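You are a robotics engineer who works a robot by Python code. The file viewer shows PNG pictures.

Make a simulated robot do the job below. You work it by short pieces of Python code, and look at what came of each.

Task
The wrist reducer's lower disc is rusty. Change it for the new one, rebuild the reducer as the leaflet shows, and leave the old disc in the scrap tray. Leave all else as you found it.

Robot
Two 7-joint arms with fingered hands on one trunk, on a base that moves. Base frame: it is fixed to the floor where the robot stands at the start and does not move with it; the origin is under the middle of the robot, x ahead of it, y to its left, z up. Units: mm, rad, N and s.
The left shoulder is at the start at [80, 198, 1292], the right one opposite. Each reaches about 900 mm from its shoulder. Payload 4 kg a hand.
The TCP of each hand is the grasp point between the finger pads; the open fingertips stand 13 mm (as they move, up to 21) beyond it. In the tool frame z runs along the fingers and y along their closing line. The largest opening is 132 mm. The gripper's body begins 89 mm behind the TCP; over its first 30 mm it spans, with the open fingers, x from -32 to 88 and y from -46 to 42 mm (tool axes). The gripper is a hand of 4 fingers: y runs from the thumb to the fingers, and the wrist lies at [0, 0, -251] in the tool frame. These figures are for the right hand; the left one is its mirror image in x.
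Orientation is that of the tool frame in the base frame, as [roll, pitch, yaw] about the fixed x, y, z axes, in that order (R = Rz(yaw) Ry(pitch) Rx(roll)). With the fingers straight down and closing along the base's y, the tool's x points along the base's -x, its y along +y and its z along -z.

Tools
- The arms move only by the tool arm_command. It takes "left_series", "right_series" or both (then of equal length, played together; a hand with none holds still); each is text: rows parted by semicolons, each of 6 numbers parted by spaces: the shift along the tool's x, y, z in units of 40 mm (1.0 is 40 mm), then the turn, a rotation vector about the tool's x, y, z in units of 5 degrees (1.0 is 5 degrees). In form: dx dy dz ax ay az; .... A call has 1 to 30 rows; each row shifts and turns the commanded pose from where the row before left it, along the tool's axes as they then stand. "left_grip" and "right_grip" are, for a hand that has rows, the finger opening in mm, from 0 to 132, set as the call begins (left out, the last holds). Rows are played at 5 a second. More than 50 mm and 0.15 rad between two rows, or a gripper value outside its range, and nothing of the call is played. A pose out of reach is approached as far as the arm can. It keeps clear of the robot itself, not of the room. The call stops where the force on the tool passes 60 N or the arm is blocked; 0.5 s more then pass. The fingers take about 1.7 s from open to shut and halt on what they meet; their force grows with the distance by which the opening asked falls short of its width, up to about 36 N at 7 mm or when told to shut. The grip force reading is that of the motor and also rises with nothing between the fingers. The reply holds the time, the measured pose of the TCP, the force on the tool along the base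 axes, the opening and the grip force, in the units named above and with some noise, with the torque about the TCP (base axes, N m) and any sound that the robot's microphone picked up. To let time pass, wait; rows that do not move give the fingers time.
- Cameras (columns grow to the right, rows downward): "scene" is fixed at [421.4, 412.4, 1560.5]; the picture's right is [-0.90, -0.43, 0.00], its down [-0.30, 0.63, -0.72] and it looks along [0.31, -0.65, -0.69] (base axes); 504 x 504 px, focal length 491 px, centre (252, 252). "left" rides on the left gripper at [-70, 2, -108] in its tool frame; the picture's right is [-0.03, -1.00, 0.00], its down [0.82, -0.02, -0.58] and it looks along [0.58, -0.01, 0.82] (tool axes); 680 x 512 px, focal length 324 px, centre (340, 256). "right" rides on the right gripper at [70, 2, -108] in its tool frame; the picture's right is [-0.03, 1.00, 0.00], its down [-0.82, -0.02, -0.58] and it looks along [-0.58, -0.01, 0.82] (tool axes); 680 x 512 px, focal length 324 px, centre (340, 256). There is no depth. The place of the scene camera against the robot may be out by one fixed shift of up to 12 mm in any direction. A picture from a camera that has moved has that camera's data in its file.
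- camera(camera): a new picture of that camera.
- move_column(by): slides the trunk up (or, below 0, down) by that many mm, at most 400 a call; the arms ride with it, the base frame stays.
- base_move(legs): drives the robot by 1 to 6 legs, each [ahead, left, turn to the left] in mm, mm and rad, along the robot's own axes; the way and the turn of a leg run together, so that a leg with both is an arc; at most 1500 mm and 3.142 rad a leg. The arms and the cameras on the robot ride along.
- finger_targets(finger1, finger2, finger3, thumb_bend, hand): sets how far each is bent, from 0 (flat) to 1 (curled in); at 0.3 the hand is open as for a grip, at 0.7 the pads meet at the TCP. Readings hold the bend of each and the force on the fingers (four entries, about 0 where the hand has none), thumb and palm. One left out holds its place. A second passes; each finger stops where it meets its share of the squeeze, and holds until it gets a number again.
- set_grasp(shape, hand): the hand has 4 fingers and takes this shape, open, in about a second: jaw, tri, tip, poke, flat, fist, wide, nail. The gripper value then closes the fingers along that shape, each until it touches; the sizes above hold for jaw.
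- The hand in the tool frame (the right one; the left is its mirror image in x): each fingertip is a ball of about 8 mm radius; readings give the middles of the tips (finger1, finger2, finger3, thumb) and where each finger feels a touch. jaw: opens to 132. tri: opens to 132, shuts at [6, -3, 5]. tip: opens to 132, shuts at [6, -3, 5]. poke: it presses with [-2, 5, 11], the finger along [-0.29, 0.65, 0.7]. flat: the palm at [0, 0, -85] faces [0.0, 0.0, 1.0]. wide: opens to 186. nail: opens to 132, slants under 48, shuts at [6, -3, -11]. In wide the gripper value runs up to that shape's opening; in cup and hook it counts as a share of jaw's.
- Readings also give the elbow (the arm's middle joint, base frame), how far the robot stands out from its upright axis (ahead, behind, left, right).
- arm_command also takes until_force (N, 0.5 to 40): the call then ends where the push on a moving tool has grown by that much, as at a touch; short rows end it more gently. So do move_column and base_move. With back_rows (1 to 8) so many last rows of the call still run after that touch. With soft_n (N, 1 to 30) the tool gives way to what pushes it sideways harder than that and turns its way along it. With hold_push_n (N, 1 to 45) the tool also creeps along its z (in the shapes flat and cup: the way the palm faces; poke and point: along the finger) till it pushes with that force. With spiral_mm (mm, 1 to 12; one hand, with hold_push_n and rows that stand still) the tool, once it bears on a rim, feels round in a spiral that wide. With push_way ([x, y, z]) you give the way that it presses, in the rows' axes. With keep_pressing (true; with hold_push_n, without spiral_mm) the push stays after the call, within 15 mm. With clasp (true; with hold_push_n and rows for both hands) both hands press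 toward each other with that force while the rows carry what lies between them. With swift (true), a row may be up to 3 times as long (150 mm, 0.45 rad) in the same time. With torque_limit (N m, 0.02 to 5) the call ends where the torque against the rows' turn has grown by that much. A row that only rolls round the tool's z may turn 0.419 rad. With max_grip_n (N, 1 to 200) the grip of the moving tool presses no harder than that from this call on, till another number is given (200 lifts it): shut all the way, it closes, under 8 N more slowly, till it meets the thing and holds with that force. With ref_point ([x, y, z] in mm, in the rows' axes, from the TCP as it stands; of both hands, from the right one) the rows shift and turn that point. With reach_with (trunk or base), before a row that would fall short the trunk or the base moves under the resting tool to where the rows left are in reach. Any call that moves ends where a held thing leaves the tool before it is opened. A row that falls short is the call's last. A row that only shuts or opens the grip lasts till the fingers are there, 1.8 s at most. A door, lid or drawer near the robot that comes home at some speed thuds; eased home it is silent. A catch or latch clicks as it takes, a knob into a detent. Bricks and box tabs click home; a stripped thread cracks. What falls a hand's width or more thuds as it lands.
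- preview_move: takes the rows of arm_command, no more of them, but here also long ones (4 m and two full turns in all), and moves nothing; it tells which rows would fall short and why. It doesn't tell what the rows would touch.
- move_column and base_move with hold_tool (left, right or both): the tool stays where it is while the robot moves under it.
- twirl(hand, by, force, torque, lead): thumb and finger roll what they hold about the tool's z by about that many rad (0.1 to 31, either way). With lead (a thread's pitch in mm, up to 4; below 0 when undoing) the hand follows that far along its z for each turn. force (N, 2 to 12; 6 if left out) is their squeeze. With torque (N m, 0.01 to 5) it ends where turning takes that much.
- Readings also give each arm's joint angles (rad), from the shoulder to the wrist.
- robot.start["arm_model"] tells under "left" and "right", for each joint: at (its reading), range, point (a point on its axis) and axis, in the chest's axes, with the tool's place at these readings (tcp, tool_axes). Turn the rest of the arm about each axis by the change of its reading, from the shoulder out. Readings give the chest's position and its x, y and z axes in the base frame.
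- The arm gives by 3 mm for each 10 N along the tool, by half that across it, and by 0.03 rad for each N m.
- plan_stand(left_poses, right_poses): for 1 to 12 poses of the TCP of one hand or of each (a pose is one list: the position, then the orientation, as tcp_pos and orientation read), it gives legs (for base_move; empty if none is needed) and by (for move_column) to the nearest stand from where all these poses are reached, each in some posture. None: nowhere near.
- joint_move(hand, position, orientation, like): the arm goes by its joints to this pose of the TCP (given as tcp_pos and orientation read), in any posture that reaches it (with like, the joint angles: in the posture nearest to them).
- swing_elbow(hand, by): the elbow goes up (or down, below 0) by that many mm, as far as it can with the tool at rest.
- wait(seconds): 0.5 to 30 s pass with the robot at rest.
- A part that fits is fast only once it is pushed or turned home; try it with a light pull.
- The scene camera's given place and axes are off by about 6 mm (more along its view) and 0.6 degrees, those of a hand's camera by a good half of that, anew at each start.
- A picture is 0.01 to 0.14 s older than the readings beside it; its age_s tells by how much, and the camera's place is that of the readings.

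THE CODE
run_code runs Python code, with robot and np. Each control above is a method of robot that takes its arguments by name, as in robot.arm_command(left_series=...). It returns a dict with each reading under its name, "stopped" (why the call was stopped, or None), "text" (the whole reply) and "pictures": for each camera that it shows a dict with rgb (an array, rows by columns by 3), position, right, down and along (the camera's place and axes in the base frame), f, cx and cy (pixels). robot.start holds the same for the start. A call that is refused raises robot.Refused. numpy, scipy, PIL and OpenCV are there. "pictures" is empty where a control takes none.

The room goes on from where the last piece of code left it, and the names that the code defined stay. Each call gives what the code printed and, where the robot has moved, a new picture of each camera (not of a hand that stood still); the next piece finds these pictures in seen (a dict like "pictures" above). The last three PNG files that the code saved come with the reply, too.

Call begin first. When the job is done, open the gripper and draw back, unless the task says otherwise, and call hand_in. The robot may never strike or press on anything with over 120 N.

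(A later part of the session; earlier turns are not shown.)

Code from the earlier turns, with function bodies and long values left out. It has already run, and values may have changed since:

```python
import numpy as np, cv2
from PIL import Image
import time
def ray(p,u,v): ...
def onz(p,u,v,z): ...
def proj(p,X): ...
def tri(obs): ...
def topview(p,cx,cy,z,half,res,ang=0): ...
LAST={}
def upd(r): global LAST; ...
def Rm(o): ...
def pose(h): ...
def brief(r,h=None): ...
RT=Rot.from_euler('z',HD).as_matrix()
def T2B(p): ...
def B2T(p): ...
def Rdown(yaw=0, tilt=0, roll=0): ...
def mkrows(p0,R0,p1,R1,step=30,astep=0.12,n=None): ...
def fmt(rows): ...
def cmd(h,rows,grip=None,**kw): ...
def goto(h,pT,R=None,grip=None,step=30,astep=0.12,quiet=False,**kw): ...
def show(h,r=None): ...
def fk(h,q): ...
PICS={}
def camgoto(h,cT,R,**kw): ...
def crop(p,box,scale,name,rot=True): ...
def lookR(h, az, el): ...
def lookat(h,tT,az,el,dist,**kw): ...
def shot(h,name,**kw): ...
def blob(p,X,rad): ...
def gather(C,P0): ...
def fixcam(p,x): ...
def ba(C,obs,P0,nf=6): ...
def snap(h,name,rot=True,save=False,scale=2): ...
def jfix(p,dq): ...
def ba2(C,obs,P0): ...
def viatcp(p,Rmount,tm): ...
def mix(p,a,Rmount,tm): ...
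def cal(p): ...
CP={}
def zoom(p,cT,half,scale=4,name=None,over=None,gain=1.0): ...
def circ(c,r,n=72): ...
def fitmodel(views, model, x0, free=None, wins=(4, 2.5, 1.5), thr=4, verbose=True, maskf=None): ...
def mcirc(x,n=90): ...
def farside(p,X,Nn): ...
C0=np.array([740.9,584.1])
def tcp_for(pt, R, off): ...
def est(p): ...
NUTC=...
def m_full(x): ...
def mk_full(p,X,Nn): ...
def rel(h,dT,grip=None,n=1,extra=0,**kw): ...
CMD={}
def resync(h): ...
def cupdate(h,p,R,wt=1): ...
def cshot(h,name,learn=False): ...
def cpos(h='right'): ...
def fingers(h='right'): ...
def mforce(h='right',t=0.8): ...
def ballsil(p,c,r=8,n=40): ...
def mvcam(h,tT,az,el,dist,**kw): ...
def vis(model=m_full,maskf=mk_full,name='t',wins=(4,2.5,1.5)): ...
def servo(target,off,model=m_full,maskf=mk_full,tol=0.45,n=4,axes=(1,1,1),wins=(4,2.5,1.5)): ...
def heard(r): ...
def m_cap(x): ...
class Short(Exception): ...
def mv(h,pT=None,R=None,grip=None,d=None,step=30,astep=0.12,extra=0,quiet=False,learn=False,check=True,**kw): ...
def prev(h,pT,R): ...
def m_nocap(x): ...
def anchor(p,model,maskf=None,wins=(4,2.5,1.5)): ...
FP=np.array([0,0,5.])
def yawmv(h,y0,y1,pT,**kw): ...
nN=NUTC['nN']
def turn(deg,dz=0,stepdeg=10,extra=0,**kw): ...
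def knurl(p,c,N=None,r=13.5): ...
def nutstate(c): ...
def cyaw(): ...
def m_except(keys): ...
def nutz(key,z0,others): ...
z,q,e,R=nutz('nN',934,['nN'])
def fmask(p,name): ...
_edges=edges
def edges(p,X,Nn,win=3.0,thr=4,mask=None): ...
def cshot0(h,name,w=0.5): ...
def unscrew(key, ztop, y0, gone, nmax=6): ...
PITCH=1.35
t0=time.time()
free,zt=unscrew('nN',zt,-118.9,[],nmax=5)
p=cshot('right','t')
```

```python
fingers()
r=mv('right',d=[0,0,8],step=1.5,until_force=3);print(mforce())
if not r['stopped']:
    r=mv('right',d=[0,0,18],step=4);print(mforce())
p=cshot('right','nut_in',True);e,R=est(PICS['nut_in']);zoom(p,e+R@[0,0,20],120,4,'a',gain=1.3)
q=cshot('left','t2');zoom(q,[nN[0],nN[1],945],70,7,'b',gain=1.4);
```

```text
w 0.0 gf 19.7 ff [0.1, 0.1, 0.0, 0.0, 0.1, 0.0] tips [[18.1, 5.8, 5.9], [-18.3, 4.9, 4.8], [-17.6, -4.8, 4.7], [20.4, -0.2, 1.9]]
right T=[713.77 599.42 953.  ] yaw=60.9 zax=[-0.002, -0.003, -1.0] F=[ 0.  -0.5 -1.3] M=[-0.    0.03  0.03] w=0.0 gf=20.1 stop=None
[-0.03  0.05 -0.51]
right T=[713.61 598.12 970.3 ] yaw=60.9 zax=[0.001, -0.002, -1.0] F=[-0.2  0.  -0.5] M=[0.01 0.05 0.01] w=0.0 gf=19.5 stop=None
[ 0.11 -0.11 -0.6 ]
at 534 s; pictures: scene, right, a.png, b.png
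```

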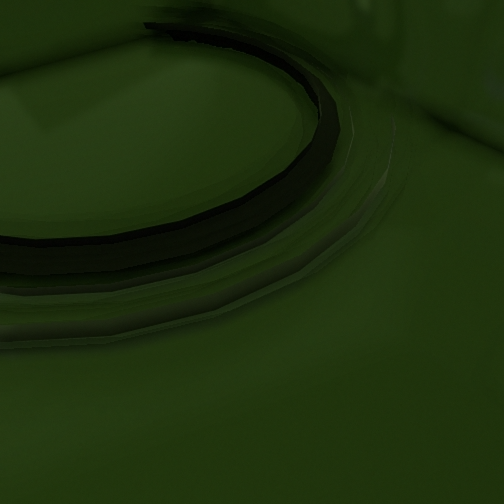

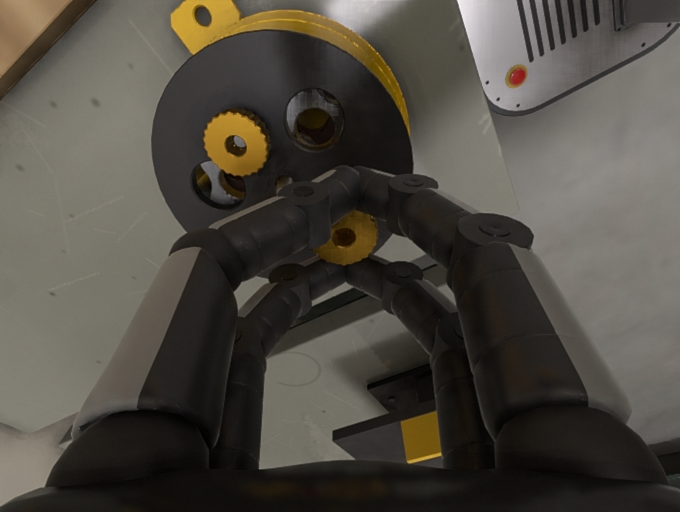

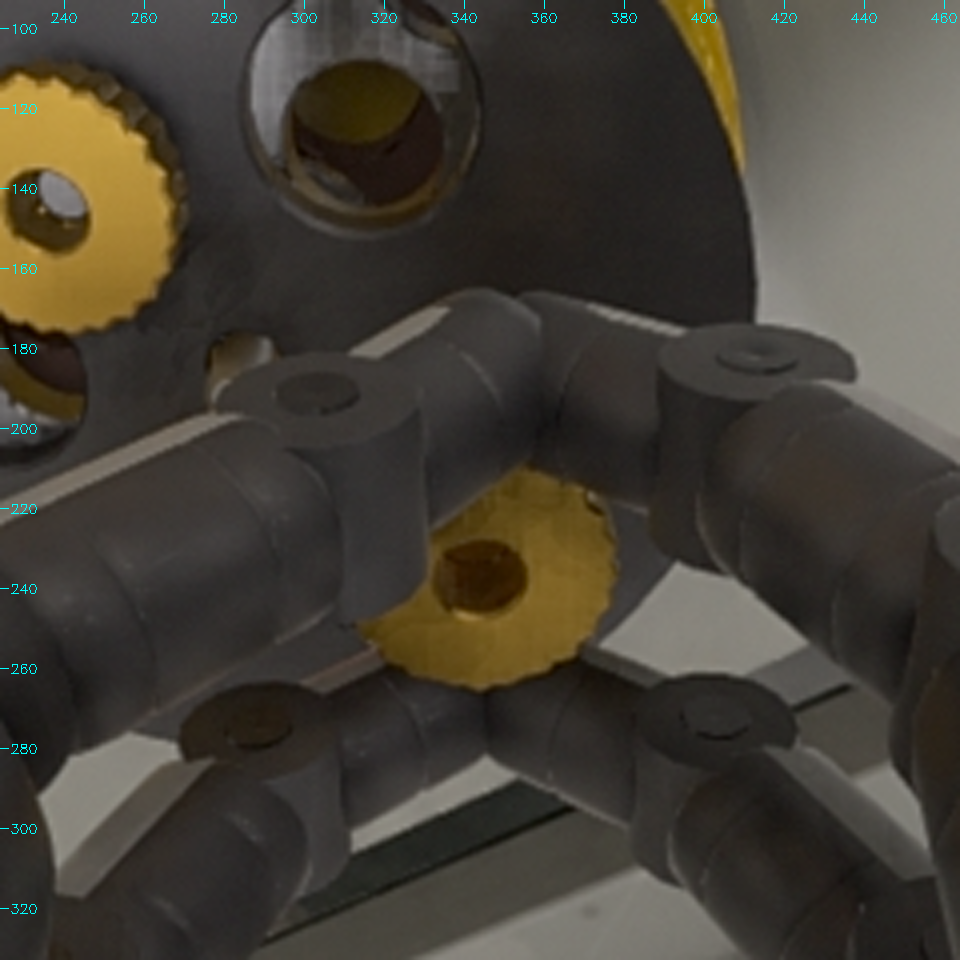

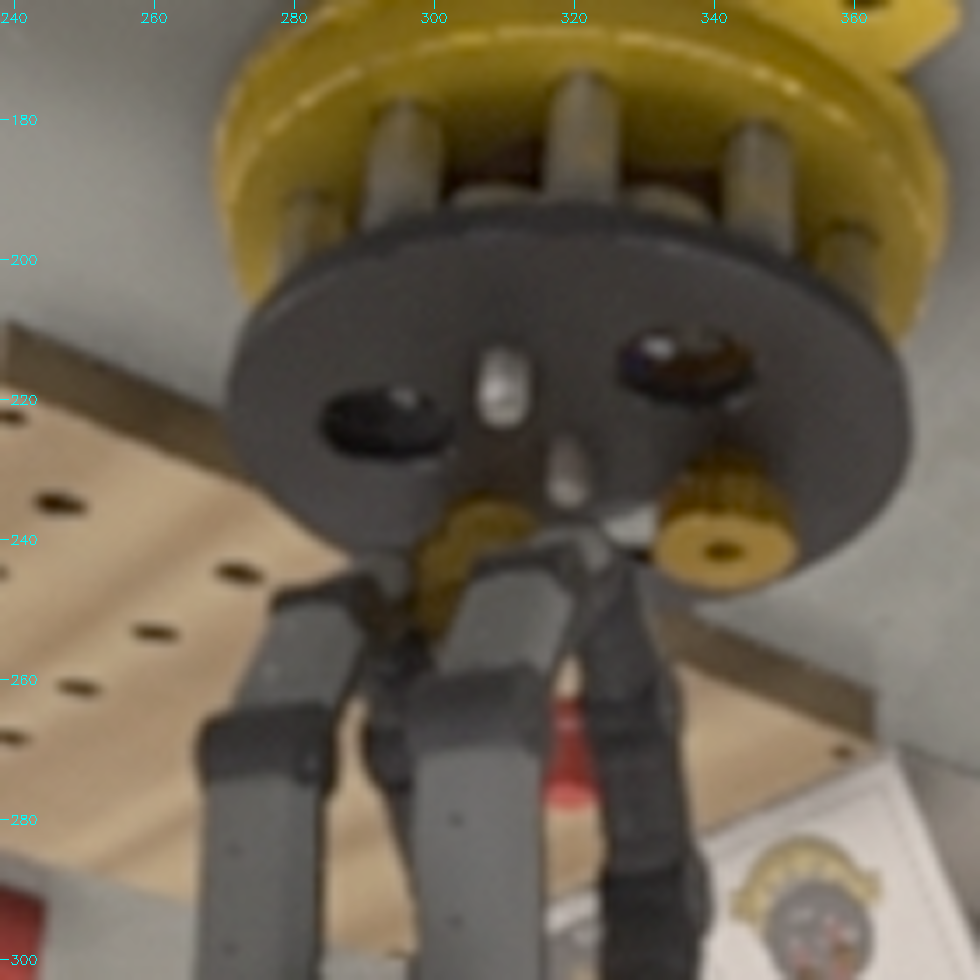

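```python
STORE={}
def nut_down(key,spot):
    mv('right',[cpos()[0],cpos()[1],975],quiet=True,step=8)
    mv('right',[*spot,975],Rdown(0),step=12,astep=0.08,quiet=True)
    mv('right',[*spot,897],step=12,quiet=True,learn=True)
    r=mv('right',d=[0,0,-12],step=1.0,until_force=2.0)
    if not r['stopped']: print('no touch'); return
    mv('right',d=[0,0,-0.5],quiet=True);print(mforce(t=0.5),cpos())
    mv('right',grip=22,extra=2,quiet=True)
    p0=cshot('right',key+'_st0',True)
    mv('right',d=[0,0,30],step=8,quiet=True)
    p1=cshot('right',key+'_st1',True)
    f=fitmodel([p0,p1],mcirc,[*spot,890,4.38],free=[0,1],wins=(6,3,1.5));STORE[key]=f[:3]
    zoom(p1,f[:3],90,4,'a',over=[(mcirc(f,30)[0],(0,255,0))])
    mv('right',d=[0,0,60],quiet=True)
nut_down('nN',[800,425])
```

```text
STOP: stopped in row 8 (right hand): the force on the tool changed by as much as was asked; the commanded pose now l
right T=[800.47 425.59 889.5 ] yaw=0.1 zax=[0.003, -0.001, -1.0] F=[ 0.4 -0.1  1.5] M=[-0.02 -0.01 -0.01] w=0.0 gf=19.8 stop=None
[ 0.27  0.2  -0.46] [800.7  425.54 889.51]
fit [799.83 423.33 890.     4.38] n [23, 12] of 90 med|r| 0.22
at 549 s; pictures: scene, right, a.png
```

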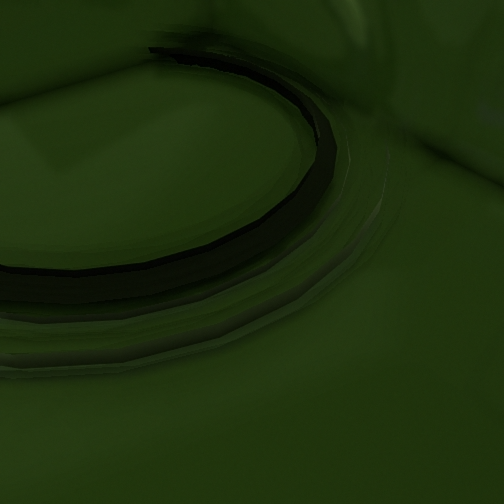

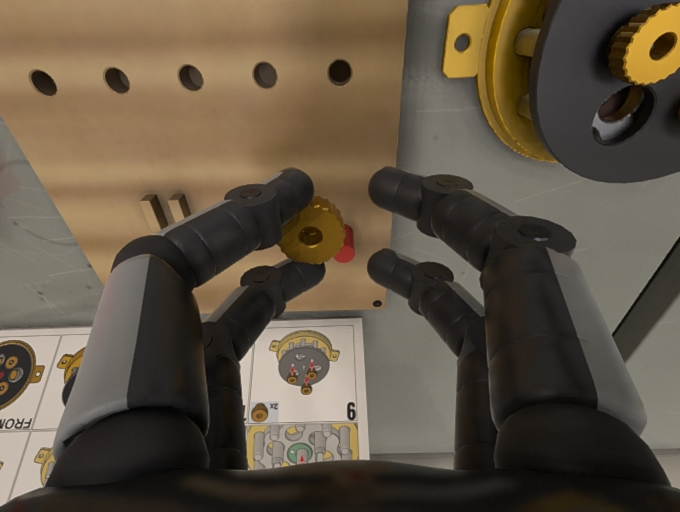

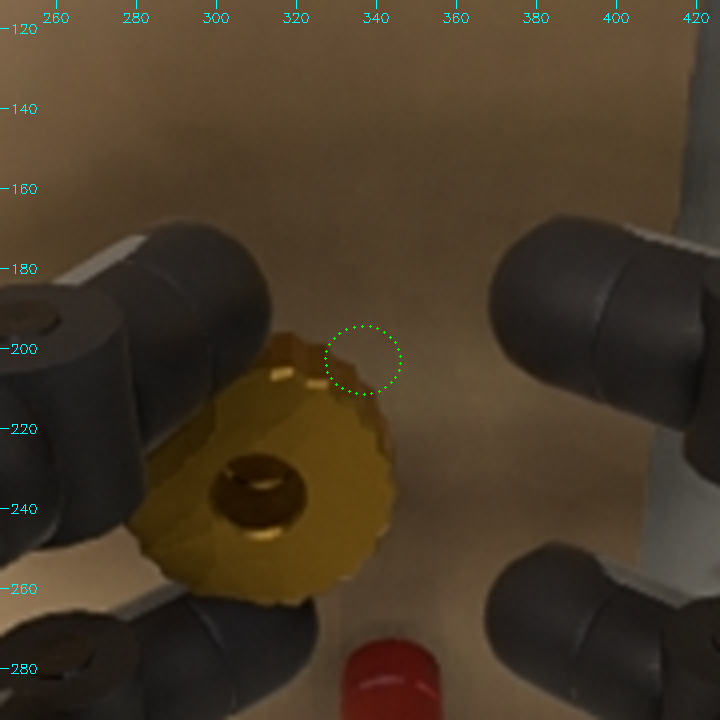

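```python
print(cpos(),mforce());fingers();print(LAST['right_bend'])
mv('right',[800,435,900],step=6,quiet=True,learn=True)
r=mv('right',d=[0,0,-14],step=1.0,until_force=2.0)
print(cpos(),mforce())
mv('right',d=[0,0,-0.8],quiet=True);print(cpos(),mforce())
p=cshot('right','t',True);e,R=est(PICS['t']);zoom(p,e+R@[0,0,5],90,5,'a',gain=1.3);fingers();print(LAST['right_bend'])
```

```text
[800.69 425.76 979.63] [-0.04 -0.14 -0.95]
  w 21.9 gf 0.7 ff [0.0, 0.0, 5.8, 0.0, 5.7, 0.1] tips [[18.5, 16.8, 4.9], [-18.0, 17.4, 4.4], [-18.1, -16.1, 4.3], [19.3, -19.2, 4.9]]
[0.65, 0.64, 0.65, 0.63]
  STOP: stopped in row 12 (right hand): the force on the tool changed by as much as was asked; the commanded pose now 
right T=[798.78 433.64 888.9 ] yaw=0.2 zax=[0.002, -0.001, -1.0] F=[-0.1 -0.7  0.8] M=[-0.04 -0.04  0.02] w=22.0 gf=0.9 stop=None
[798.43 434.74 889.4 ] [-0.27 -0.58  0.26]
[798.43 434.74 888.6 ] [ 0.04 -0.19  1.03]
  w 22.0 gf 0.4 ff [0.0, 0.1, 5.7, 0.0, 6.0, 0.1] tips [[18.5, 16.8, 4.9], [-18.0, 17.4, 4.4], [-18.1, -16.1, 4.3], [19.5, -18.0, 4.7]]
[0.65, 0.64, 0.65, 0.63]
at 559 s; pictures: scene, right, a.png
```

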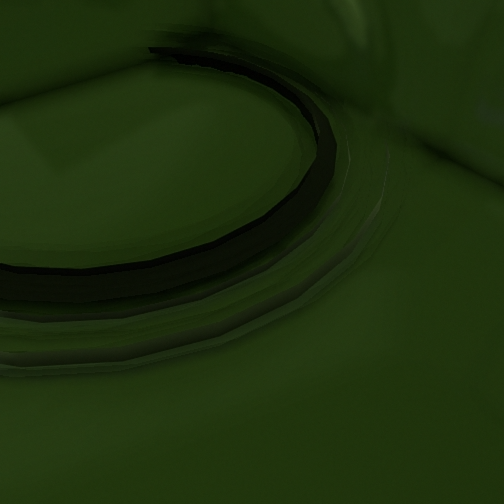

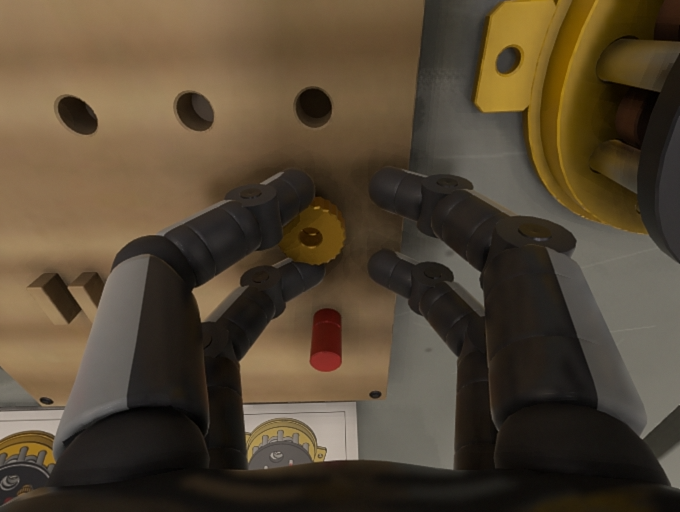

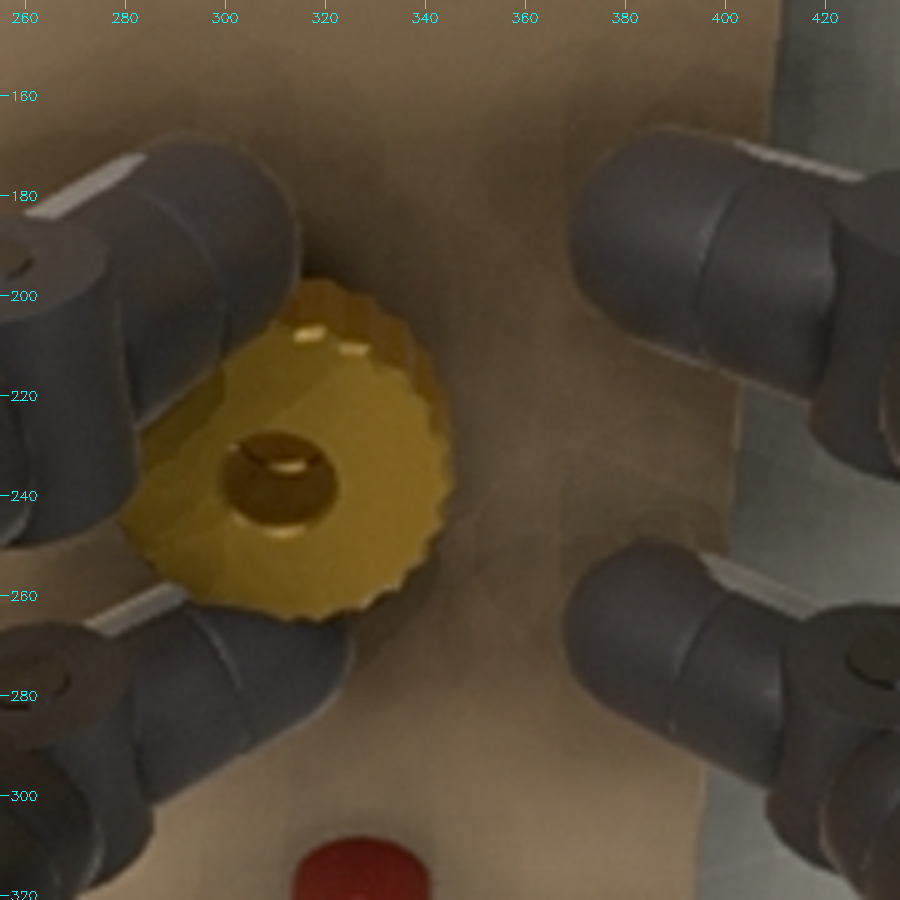

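```python
ims=[]
for b in(0.59,0.55,0.51,0.46):
    r=upd(robot.finger_targets(thumb_bend=b,hand='right'));fingers();print(B2T(r['right_ft_force']))
    p=cshot('right','t');e,R=est(PICS['t']);ims.append(zoom(p,e+R@[0,-15,5],80,3,gain=1.3))
    if LAST['right_finger forces'][2]<0.4 and LAST['right_finger forces'][4]<0.4 and b<0.56: break
Image.fromarray(np.hstack(ims)).save('a.png')
```

```text
w 18.8 gf 1.4 ff [0.0, 0.1, 1.8, 0.0, 1.8, 0.0] tips [[18.5, 16.8, 4.9], [-18.0, 17.4, 4.4], [-17.7, -16.7, 3.5], [19.7, -17.0, 3.1]]
[-0.76  0.2  -0.1 ]
  w 28.4 gf 1.0 ff [0.1, 0.0, 0.7, 0.1, 0.8, 0.0] tips [[18.5, 16.8, 4.9], [-18.0, 17.4, 4.4], [-17.4, -17.7, 5.6], [16.9, -26.2, 3.0]]
[ 0.56 -0.95  0.4 ]
at 563 s; pictures: scene, right, a.png
```

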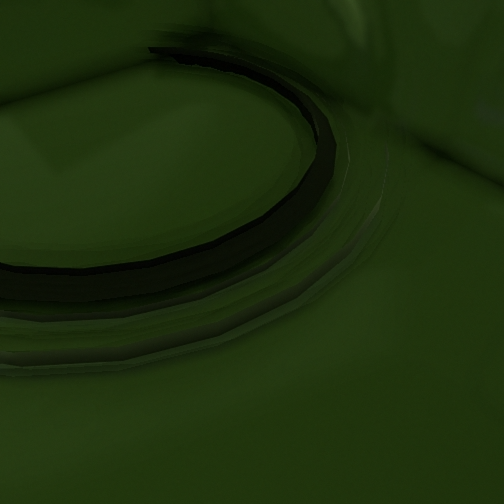

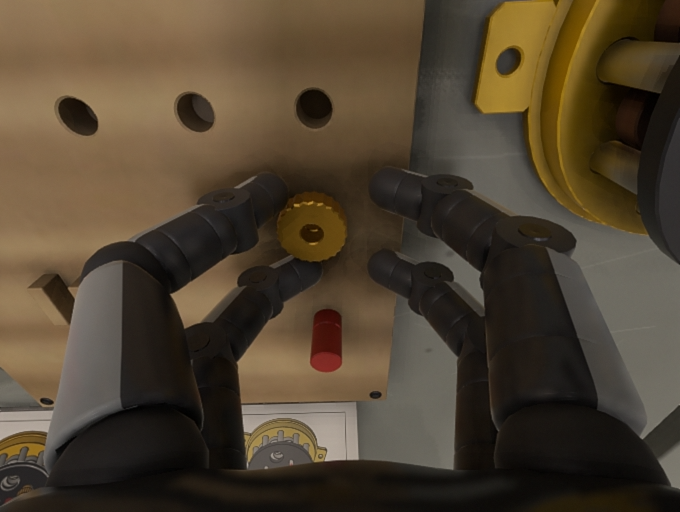

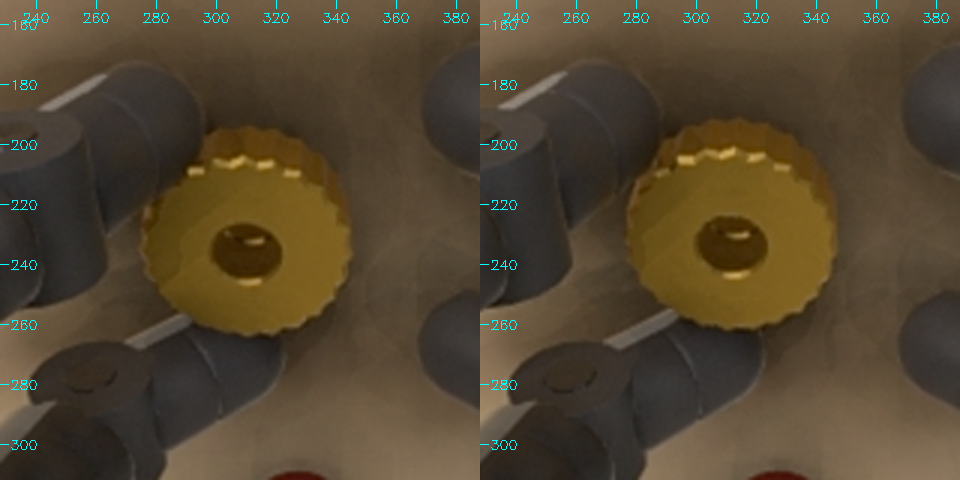

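```python
r=upd(robot.finger_targets(thumb_bend=0.5,hand='right'));fingers()
r=upd(robot.finger_targets(finger3=0.5,finger1=0.6,finger2=0.6,hand='right'));fingers()
p0=cshot('right','nN_st0',True)
mv('right',d=[0,0,12],step=3,quiet=True);print(mforce())
p1=cshot('right','nN_st1',True);fingers()
f=fitmodel([p0,p1],mcirc,[797,421,890,4.38],free=[0,1],wins=(8,3,1.5));STORE['nN']=f[:3]
Image.fromarray(np.hstack([zoom(p,f[:3],80,4,over=[(mcirc(f,30)[0],(0,255,0))]) for p in(p0,p1)])).save('a.png')
```

```text
w 42.9 gf 0.1 ff [0.0, 0.0, 0.2, 0.1, 0.1, 0.0] tips [[18.5, 16.8, 4.9], [-18.0, 17.4, 4.4], [-17.4, -17.7, 5.6], [19.5, -40.8, 5.3]]
  w 50.5 gf 0.1 ff [0.0, 0.0, 0.0, 0.0, 0.1, 0.1] tips [[18.5, 24.2, 4.8], [-18.2, 24.0, 4.5], [-18.4, -40.4, 5.3], [19.5, -40.8, 5.3]]
[-0.18  0.   -0.15]
  w 50.5 gf 0.1 ff [0.0, 0.0, 0.0, 0.1, 0.0, 0.0] tips [[18.5, 24.2, 4.8], [-18.2, 24.0, 4.5], [-17.7, -40.6, 5.3], [19.5, -40.8, 5.3]]
fit [796.06 421.91 890.     4.38] n [73, 81] of 90 med|r| 0.43
at 568 s; pictures: scene, right, a.png
```

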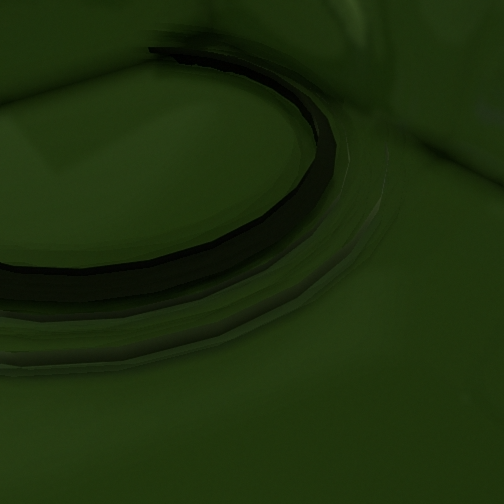

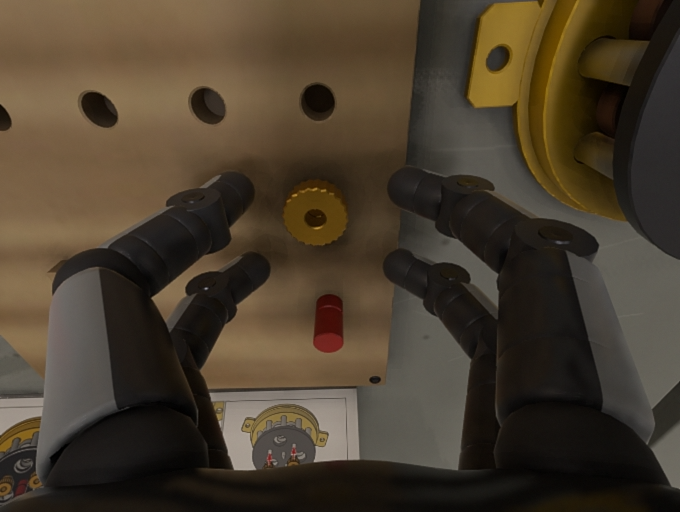

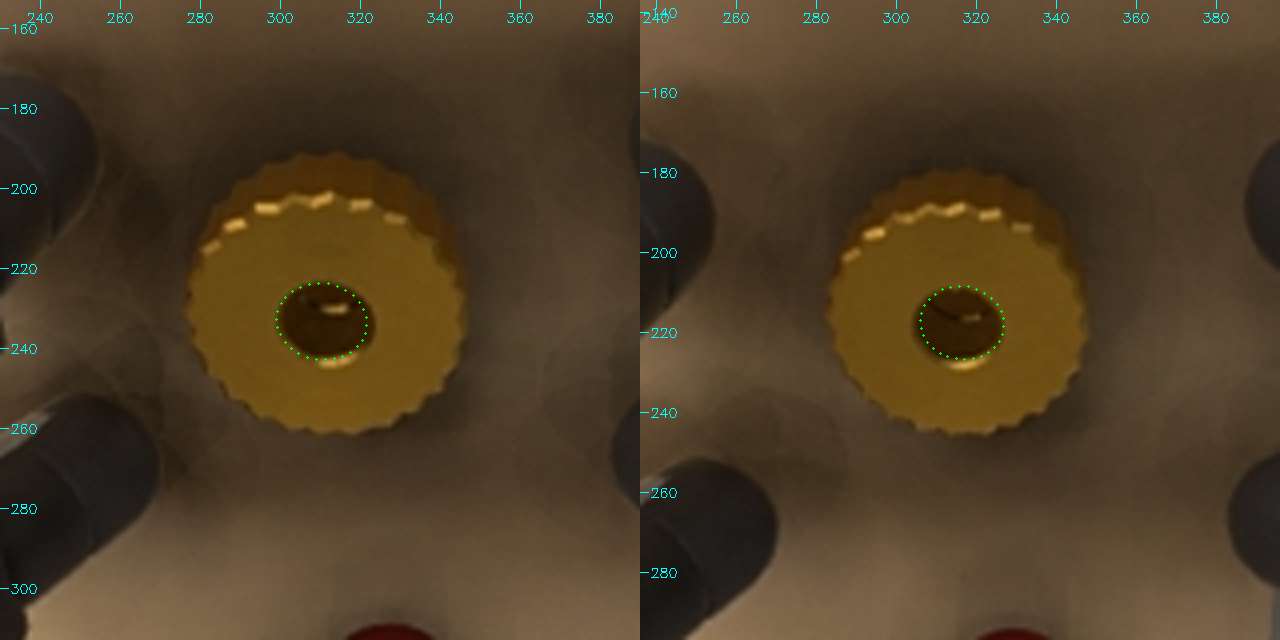

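```python
mv('right',d=[0,0,70],quiet=True)
upd(robot.set_grasp(shape='jaw',hand='right'))
def unscrew(key,ztop,y0,gone,nmax=6,ztest=938.6,gn=12):
    c=NUTC[key]
    for s in range(nmax):
        yawmv('right',cyaw(),y0,[cpos()[0],cpos()[1],ztop+15],astep=0.14)
        z,q,e,R=nutz(key,ztop,gone+[key]);cur=e+R@FP
        if abs(z-ztop)<1.0: ztop=0.5*(z+ztop)
        d=np.array([c[0],c[1],ztop-4.3])-cur
        if np.abs(d[:2]).max()>3: print('far off',d); return False,ztop
        mv('right',d=[d[0],d[1],0],quiet=True)
        r=mv('right',d=[0,0,d[2]],step=4,until_force=4,quiet=True)
        if r['stopped']: return False,ztop
        mv('right',grip=0,extra=3,max_grip_n=gn,quiet=True)
        r=turn(90,PITCH/4,stepdeg=7.5);m=r['right_moment'][2];r=turn(90,PITCH/4,stepdeg=7.5);ztop+=PITCH/2
        f2=B2T(r['right_ft_force']);up=0
        if ztop>ztest:
            while True:
                mv('right',d=[0,0,1.0],quiet=True);up+=1;f2=mforce(t=0.5)
                if f2[2]<-2.5 or up>=4: break
        print('stroke',s,'seen top %.2f'%z,'now %.2f'%ztop,'Mz',m,'pull',up,f2)
        if up and f2[2]>-1.2: return True,ztop+up
        if up: mv('right',d=[0,0,-up],quiet=True)
        mv('right',grip=20,extra=2,quiet=True)
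        mv('right',d=[0,0,14],step=7,quiet=True)
    return False,ztop
PITCH=1.28
nR=NUTC['nR']
mv('right',[nR[0],nR[1],975],Rdown(np.radians(1.1)),grip=20,learn=True,extra=5)
mv('right',[nR[0],nR[1],950],learn=True)
t0=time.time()
free,zt=unscrew('nR',933.3,1.1,['nN'],nmax=4);print(free,zt,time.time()-t0,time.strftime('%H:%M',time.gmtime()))
```

```text
right T=[741.42 552.19 976.2 ] yaw=0.8 zax=[-0.0, 0.002, -1.0] F=[ 0.   0.1 -0.8] M=[ 0.   -0.03  0.02] w=19.9 gf=0.0 stop=None
right T=[742.76 554.04 949.9 ] yaw=0.8 zax=[-0.0, 0.002, -1.0] F=[-0.1 -0.3  0.3] M=[ 0.02 -0.01 -0.02] w=19.9 gf=0.0 stop=None
stroke 0 seen top 934.13 now 934.36 Mz -0.05 pull 0 [-2.45  0.51  2.7 ]
Traceback (most recent call last):
  File "code48", line 33, in <module>
    free,zt=unscrew('nR',933.3,1.1,['nN'],nmax=4);print(free,zt,time.time()-t0,time.strftime('%H:%M',time.gmtime()))
            ~~~~~~~^^^^^^^^^^^^^^^^^^^^^^^^^^^^^^
  File "code48", line 7, in unscrew
    yawmv('right',cyaw(),y0,[cpos()[0],cpos()[1],ztop+15],astep=0.14)
    ~~~~~^^^^^^^^^^^^^^^^^^^^^^^^^^^^^^^^^^^^^^^^^^^^^^^^^^^^^^^^^^^^
  File "code37", line 8, in yawmv
    r=mv(h,p0+(np.array(pT)-p0)*i/n,Rdown(np.radians(y0+(y1-y0)*i/n)),quiet=True,**kw)
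  File "code34", line 9, in mv
    if not t.startswith('every'): raise Short(t[:400])
                                  ^^^^^^^^^^^^^^^^^^^^
Short: right hand would fall short: row 8, 9, 10, 11, 12 (row 8: joint 3, 7 at its end (1 is at the shoulder); short by 1.0 mm and 0.105 rad; another posture of the arm reaches the last pose; with reach_with the robot looks for a place from which the rows are in reach)
right fingertips at the last pose, as now bent (base frame): [[931.0, 193.0, 943.0], [916.0, 160.0, 943.0], [883.0, 175.0, 943.0], [899.0
at 586 s; pictures: scene, right
```

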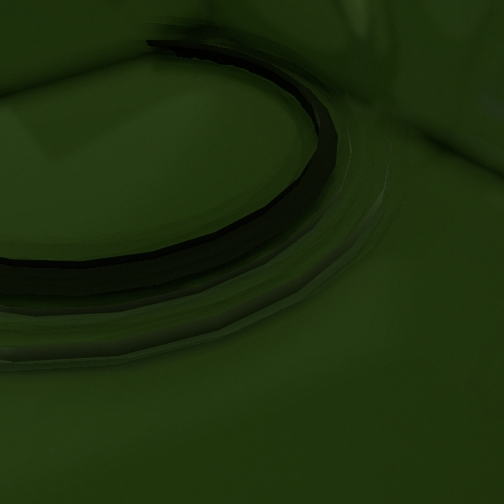

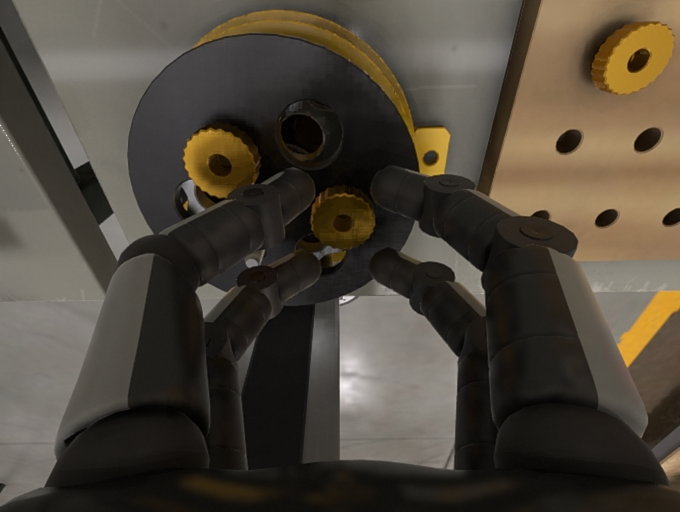

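```python
def cyaw():
    R=RT.T@CMD['right'][1];y=np.degrees(np.arctan2(-R[1,0],-R[0,0]));return y+360 if y<-150 else y
t0=time.time()
free,zt=unscrew('nR',934.0,1.1,['nN'],nmax=5); print(free, zt, time.time()-t0)
```

```text
stroke 0 seen top 934.43 now 934.85 Mz -0.04 pull 0 [-5.41 -0.01 -0.3 ]
stroke 1 seen top 935.30 now 935.72 Mz -0.01 pull 0 [-3.78  0.98  0.4 ]
stroke 2 seen top 935.89 now 936.44 Mz -0.03 pull 0 [1.12 0.2  0.6 ]
stroke 3 seen top 936.60 now 937.16 Mz -0.03 pull 0 [-1.59  1.02 -0.8 ]
stroke 4 seen top 936.99 now 937.72 Mz -0.03 pull 0 [-1.03 -1.81 -0.4 ]
False 937.7154648373069 186.20130515098572
at 676 s; pictures: scene, right
```

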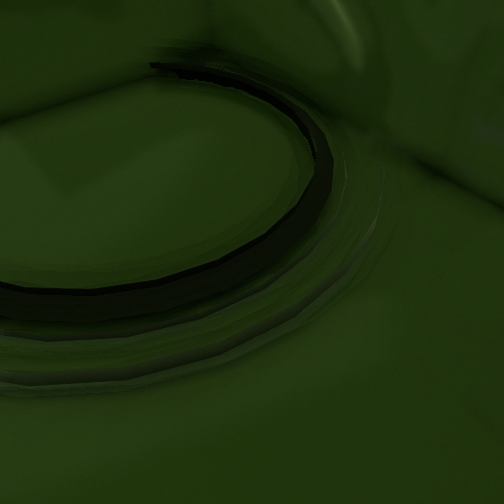

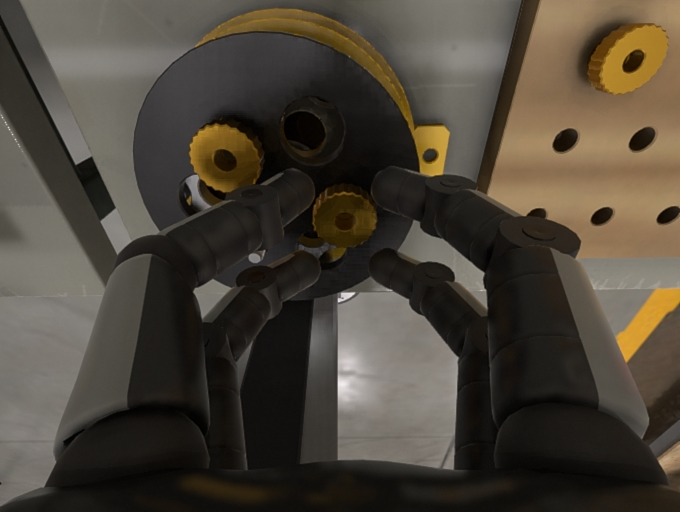

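```python
if not free:
    free,zt=unscrew('nR',zt,1.1,['nN'],nmax=5);print(free,zt,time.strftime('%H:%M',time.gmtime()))
fingers();p=cshot('right','t');zoom(p,nR,100,5,'a',gain=1.3);
```

```text
stroke 0 seen top 937.77 now 938.38 Mz -0.05 pull 0 [ 2.12 -0.99  1.2 ]
stroke 1 seen top 938.03 now 938.84 Mz -0.02 pull 3 [-0.36 -0.53 -6.54]
stroke 2 seen top 938.61 now 939.37 Mz 0.05 pull 4 [ 0.1  -0.09 -0.56]
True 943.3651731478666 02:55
  w 0.0 gf 12.1 ff [0.1, 12.9, 0.0, 0.0, 0.0, 0.1] tips [[17.9, 6.8, 5.7], [-17.9, 5.1, 4.9], [-18.0, -7.0, 5.4], [19.8, -3.9, 4.4]]
at 737 s; pictures: scene, right, a.png
```

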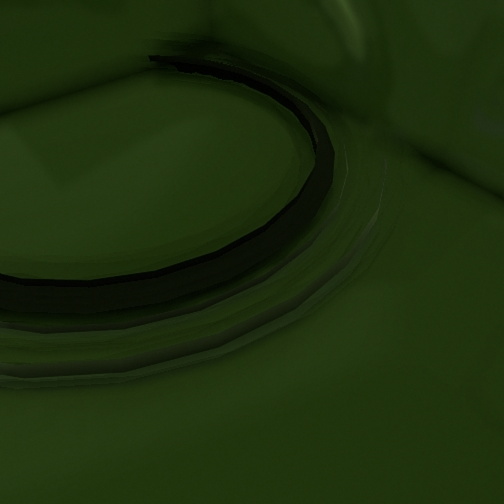

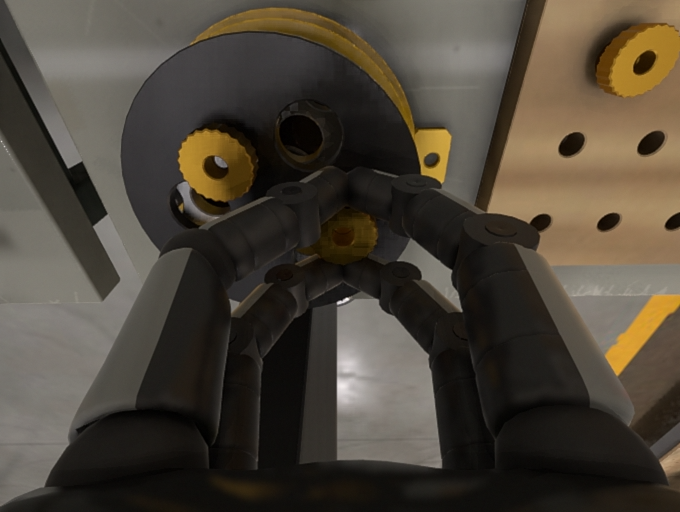

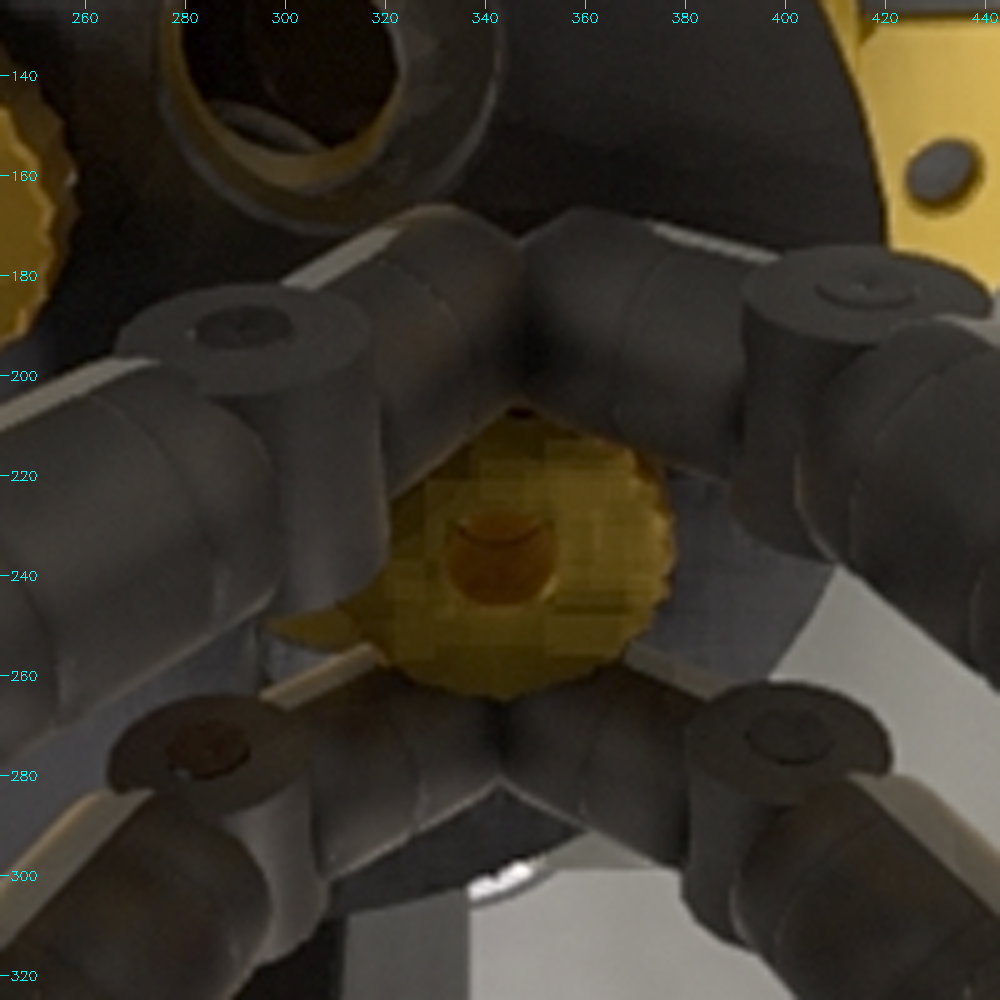

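```python
def diag_release():
    upd(robot.finger_targets(finger1=0.6,finger3=0.6,hand='right'));fingers()
    upd(robot.finger_targets(finger2=0.6,thumb_bend=0.6,hand='right'));fingers()
def nut_off():
    r=mv('right',d=[0,0,8],step=1.5,until_force=3,quiet=True);assert not r['stopped']
    mv('right',d=[0,0,22],step=4,quiet=True);f=mforce();print('weight',f);assert f[2]<-0.2
def nut_down(key,spot):
    yawmv('right',cyaw(),0,[*spot,975],step=12,astep=0.1)
    mv('right',[*spot,896],step=12,quiet=True,learn=True)
    r=mv('right',d=[0,0,-12],step=1.0,until_force=2.0)
    if not r['stopped']: print('no touch'); return
    mv('right',d=[0,0,-0.8],quiet=True);print(mforce(t=0.5),cpos())
    diag_release()
    p0=cshot('right',key+'_st0',True)
    mv('right',d=[0,0,12],step=3,quiet=True)
    p1=cshot('right',key+'_st1',True);fingers()
    f=fitmodel([p0,p1],mcirc,[*spot,890,4.38],free=[0,1],wins=(8,3,1.5));STORE[key]=f[:3]
    Image.fromarray(np.hstack([zoom(p,f[:3],80,4,over=[(mcirc(f,30)[0],(0,255,0))]) for p in(p0,p1)])).save('a.png')
nut_off();nut_down('nR',[863,355])
```

```text
weight [-0.22  0.15 -0.57]
  STOP: stopped in row 4 (right hand): the force on the tool changed by as much as was asked; the commanded pose now l
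right T=[861.35 355.66 891.3 ] yaw=0.0 zax=[-0.001, 0.001, -1.0] F=[0.9 0.3 0.5] M=[-0.01 -0.    0.01] w=0.0 gf=11.4 stop=None
[-0.63  0.05  2.18] [861.96 355.46 890.23]
  w 7.6 gf 3.6 ff [0.0, 3.4, 0.0, 0.0, 4.7, 0.0] tips [[18.0, 21.8, 5.2], [-17.9, 0.5, 4.3], [-18.6, -22.9, 3.9], [19.1, -0.6, 2.5]]
  w 31.4 gf 0.1 ff [0.0, 0.1, 0.1, 0.0, 0.1, 0.1] tips [[17.0, 23.9, 5.1], [-17.5, 14.8, 4.7], [-18.0, -23.8, 4.9], [18.2, -21.8, 4.5]]
  w 33.6 gf 0.0 ff [0.0, 0.1, 0.1, 0.0, 0.1, 0.0] tips [[17.0, 23.9, 5.1], [-18.4, 23.9, 5.1], [-18.0, -23.8, 4.9], [19.6, -24.3, 5.1]]
fit [862.79 351.48 890.     4.38] n [79, 41] of 90 med|r| 0.34
at 758 s; pictures: scene, right, a.png
```

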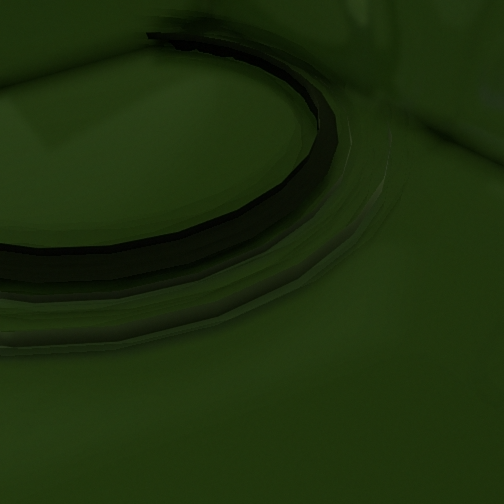

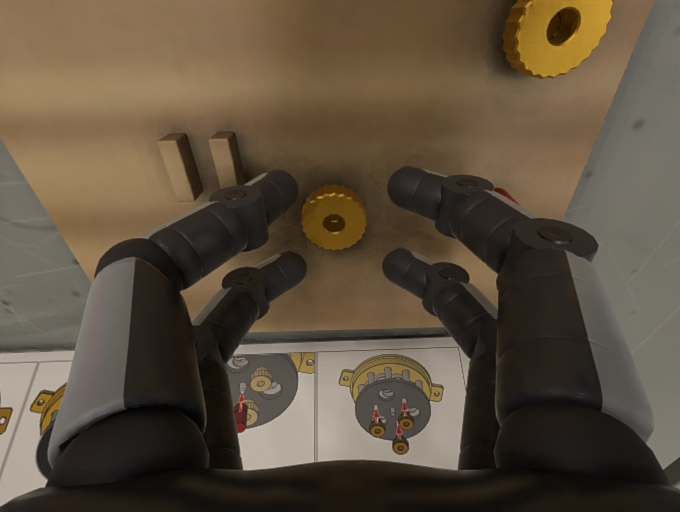

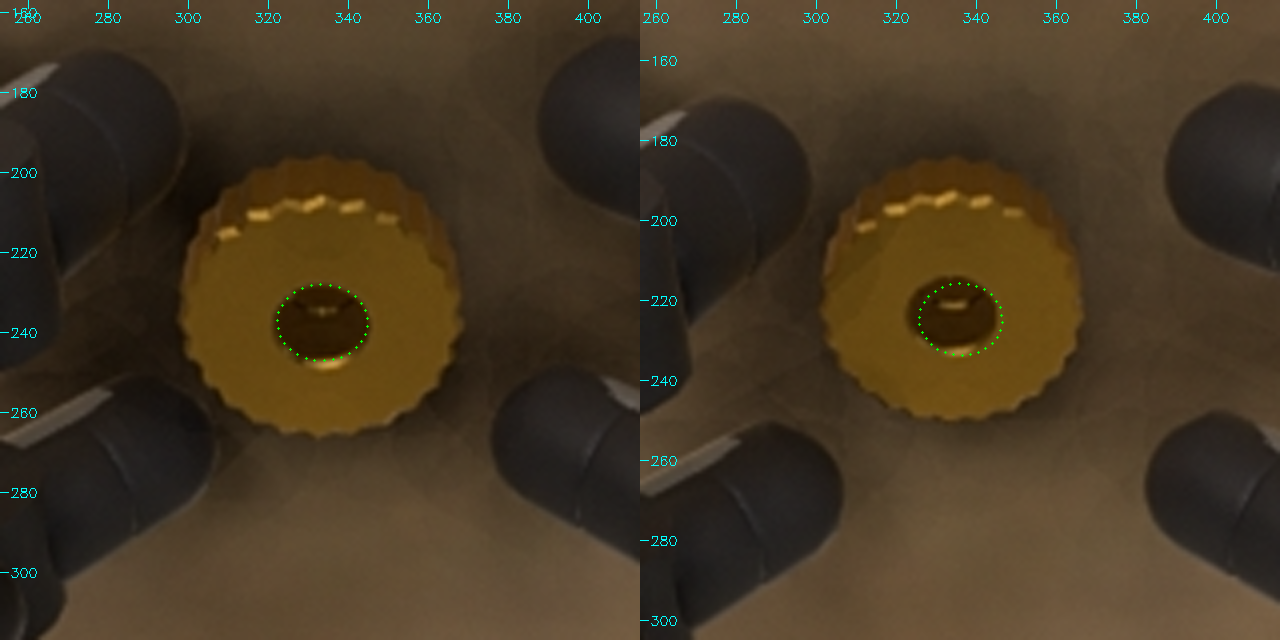

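```python
mv('right',d=[0,0,75],quiet=True)
upd(robot.set_grasp(shape='jaw',hand='right'))
mv('right',[720,584,975],Rdown(0,0),grip=120,learn=True,quiet=True);pa=cshot('right','B0',True)
mv('right',[735,570,965],Rdown(np.radians(45),np.radians(15)),learn=True,quiet=True);pb=cshot('right','B1',True)
mv('right',[735,600,965],Rdown(np.radians(-60),np.radians(10)),learn=True,quiet=True);pc=cshot('right','B2',True)
VB=[anchor(p,m_except(['nN','nR']),mk_full) for p in(pa,pb,pc)]
for k in['nN','nR']: s=fitmodel(VB,mcirc,[*NUTC[k][:2],925,2.9],wins=(5,3,1.5));print(NUTC[k])
def pol(r,a,z): return np.r_[C0+r*np.array([np.cos(np.radians(a)),np.sin(np.radians(a))]),z]
for a in(91.1,211.1,331.1):
    h=fitmodel(VB,mcirc,[*pol(37,a,913.4),14.3],wins=(5,3,1.5),free=[0,1,3]);d=h[:2]-C0;print(np.hypot(*d),np.degrees(np.arctan2(d[1],d[0])))
Image.fromarray(np.hstack([zoom(p,[*C0,915],120,2,over=[(mcirc(s,20)[0],(0,255,0)),(mcirc(h,30)[0],(0,255,0))],gain=1.3) for p in VB])).save('a.png')
```

```text
anchor [ 0.69 -0.19 -0.46]
anchor [-0.56  0.24 -0.22]
anchor [-0.14 -1.65 -0.46]
fit [713.74 598.97 925.05   3.03] n [69, 90, 85] of 90 med|r| 0.12
[713.72 599.11 933.3 ]
fit [741.78 553.03 924.89   3.03] n [83, 81, 86] of 90 med|r| 0.09
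[741.5  553.06 933.3 ]
fit [739.67 620.35 913.4   14.01] n [81, 85, 60] of 90 med|r| 0.36
36.26878987165771 91.93734756045271
fit [710.02 565.23 913.4   13.84] n [64, 55, 81] of 90 med|r| 0.29
36.19108631370338 -148.5662942187946
fit [772.3  566.81 913.4   13.8 ] n [70, 82, 67] of 90 med|r| 0.32
35.84407854000524 -28.83345720003302
at 772 s; pictures: scene, right, a.png
```

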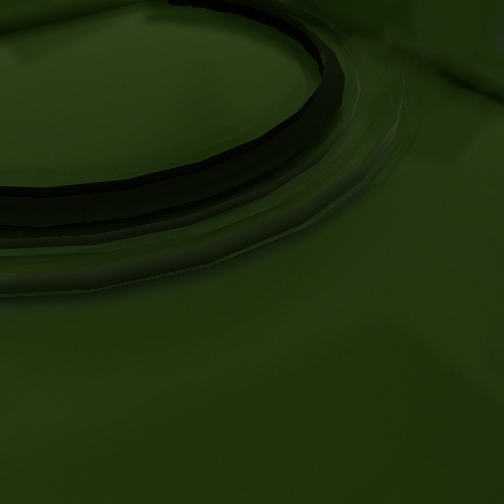

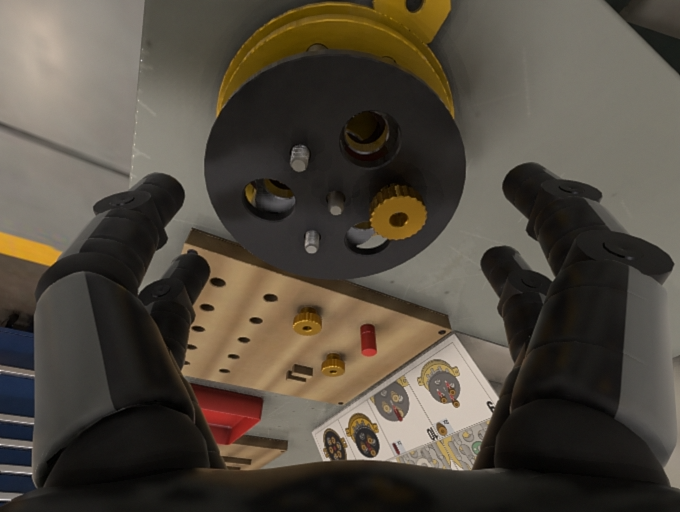

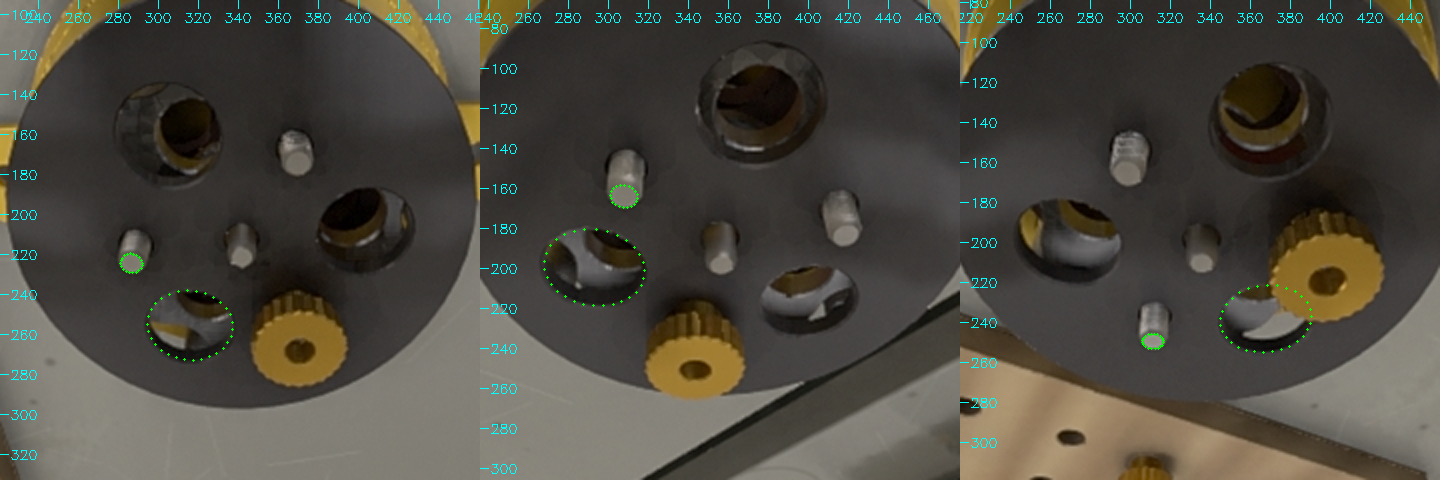

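```python
PH=31.3
NUTC={k:pol(31.0,a,933.3) for k,a in dict(nR=PH-120,nF=PH,nN=PH+120).items()}
BARE=['nN','nR']
def m_except(keys):
    def m(x):
        parts=[mcirc([*C0,913.4,67.9],120),mcirc([*C0,924.34,2.9],20)]+[mcirc([*c,4.38],30) for k,c in NUTC.items() if k not in keys]+[mcirc([*NUTC[k][:2],925.0,3.03],24) for k in BARE]
        return np.vstack([a for a,b in parts])+x[:3],np.vstack([b for a,b in parts])
    return m
nF=NUTC['nF']
mv('right',[nF[0],nF[1],968],Rdown(np.radians(-58.7)),grip=20,learn=True,extra=6)
mv('right',[nF[0],nF[1],950],learn=True)
free,zt=unscrew('nF',933.3,-58.7,['nN','nR'],nmax=5); print(free, zt)
```

```text
right T=[767.22 600.93 968.7 ] yaw=-58.7 zax=[0.007, -0.004, -1.0] F=[ 0.4 -0.8 -0.4] M=[-0.01  0.   -0.02] w=20.2 gf=0.1 stop=None
right T=[767.96 600.06 949.5 ] yaw=-58.8 zax=[0.008, -0.004, -1.0] F=[ 0.6 -0.7  0. ] M=[ 0.03 -0.01  0.02] w=20.2 gf=0.0 stop=None
stroke 0 seen top 933.34 now 933.96 Mz -0.04 pull 0 [-0.54  3.73 -0.5 ]
stroke 1 seen top 933.94 now 934.59 Mz -0.04 pull 0 [-1.91  0.54  1.6 ]
stroke 2 seen top 934.60 now 935.24 Mz -0.02 pull 0 [5.   1.58 1.4 ]
stroke 3 seen top 935.18 now 935.85 Mz -0.02 pull 0 [2.5  3.39 1.3 ]
stroke 4 seen top 935.94 now 936.53 Mz -0.01 pull 0 [-3.79  0.54 -0.3 ]
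False 936.5345738194095
at 859 s; pictures: scene, right
```

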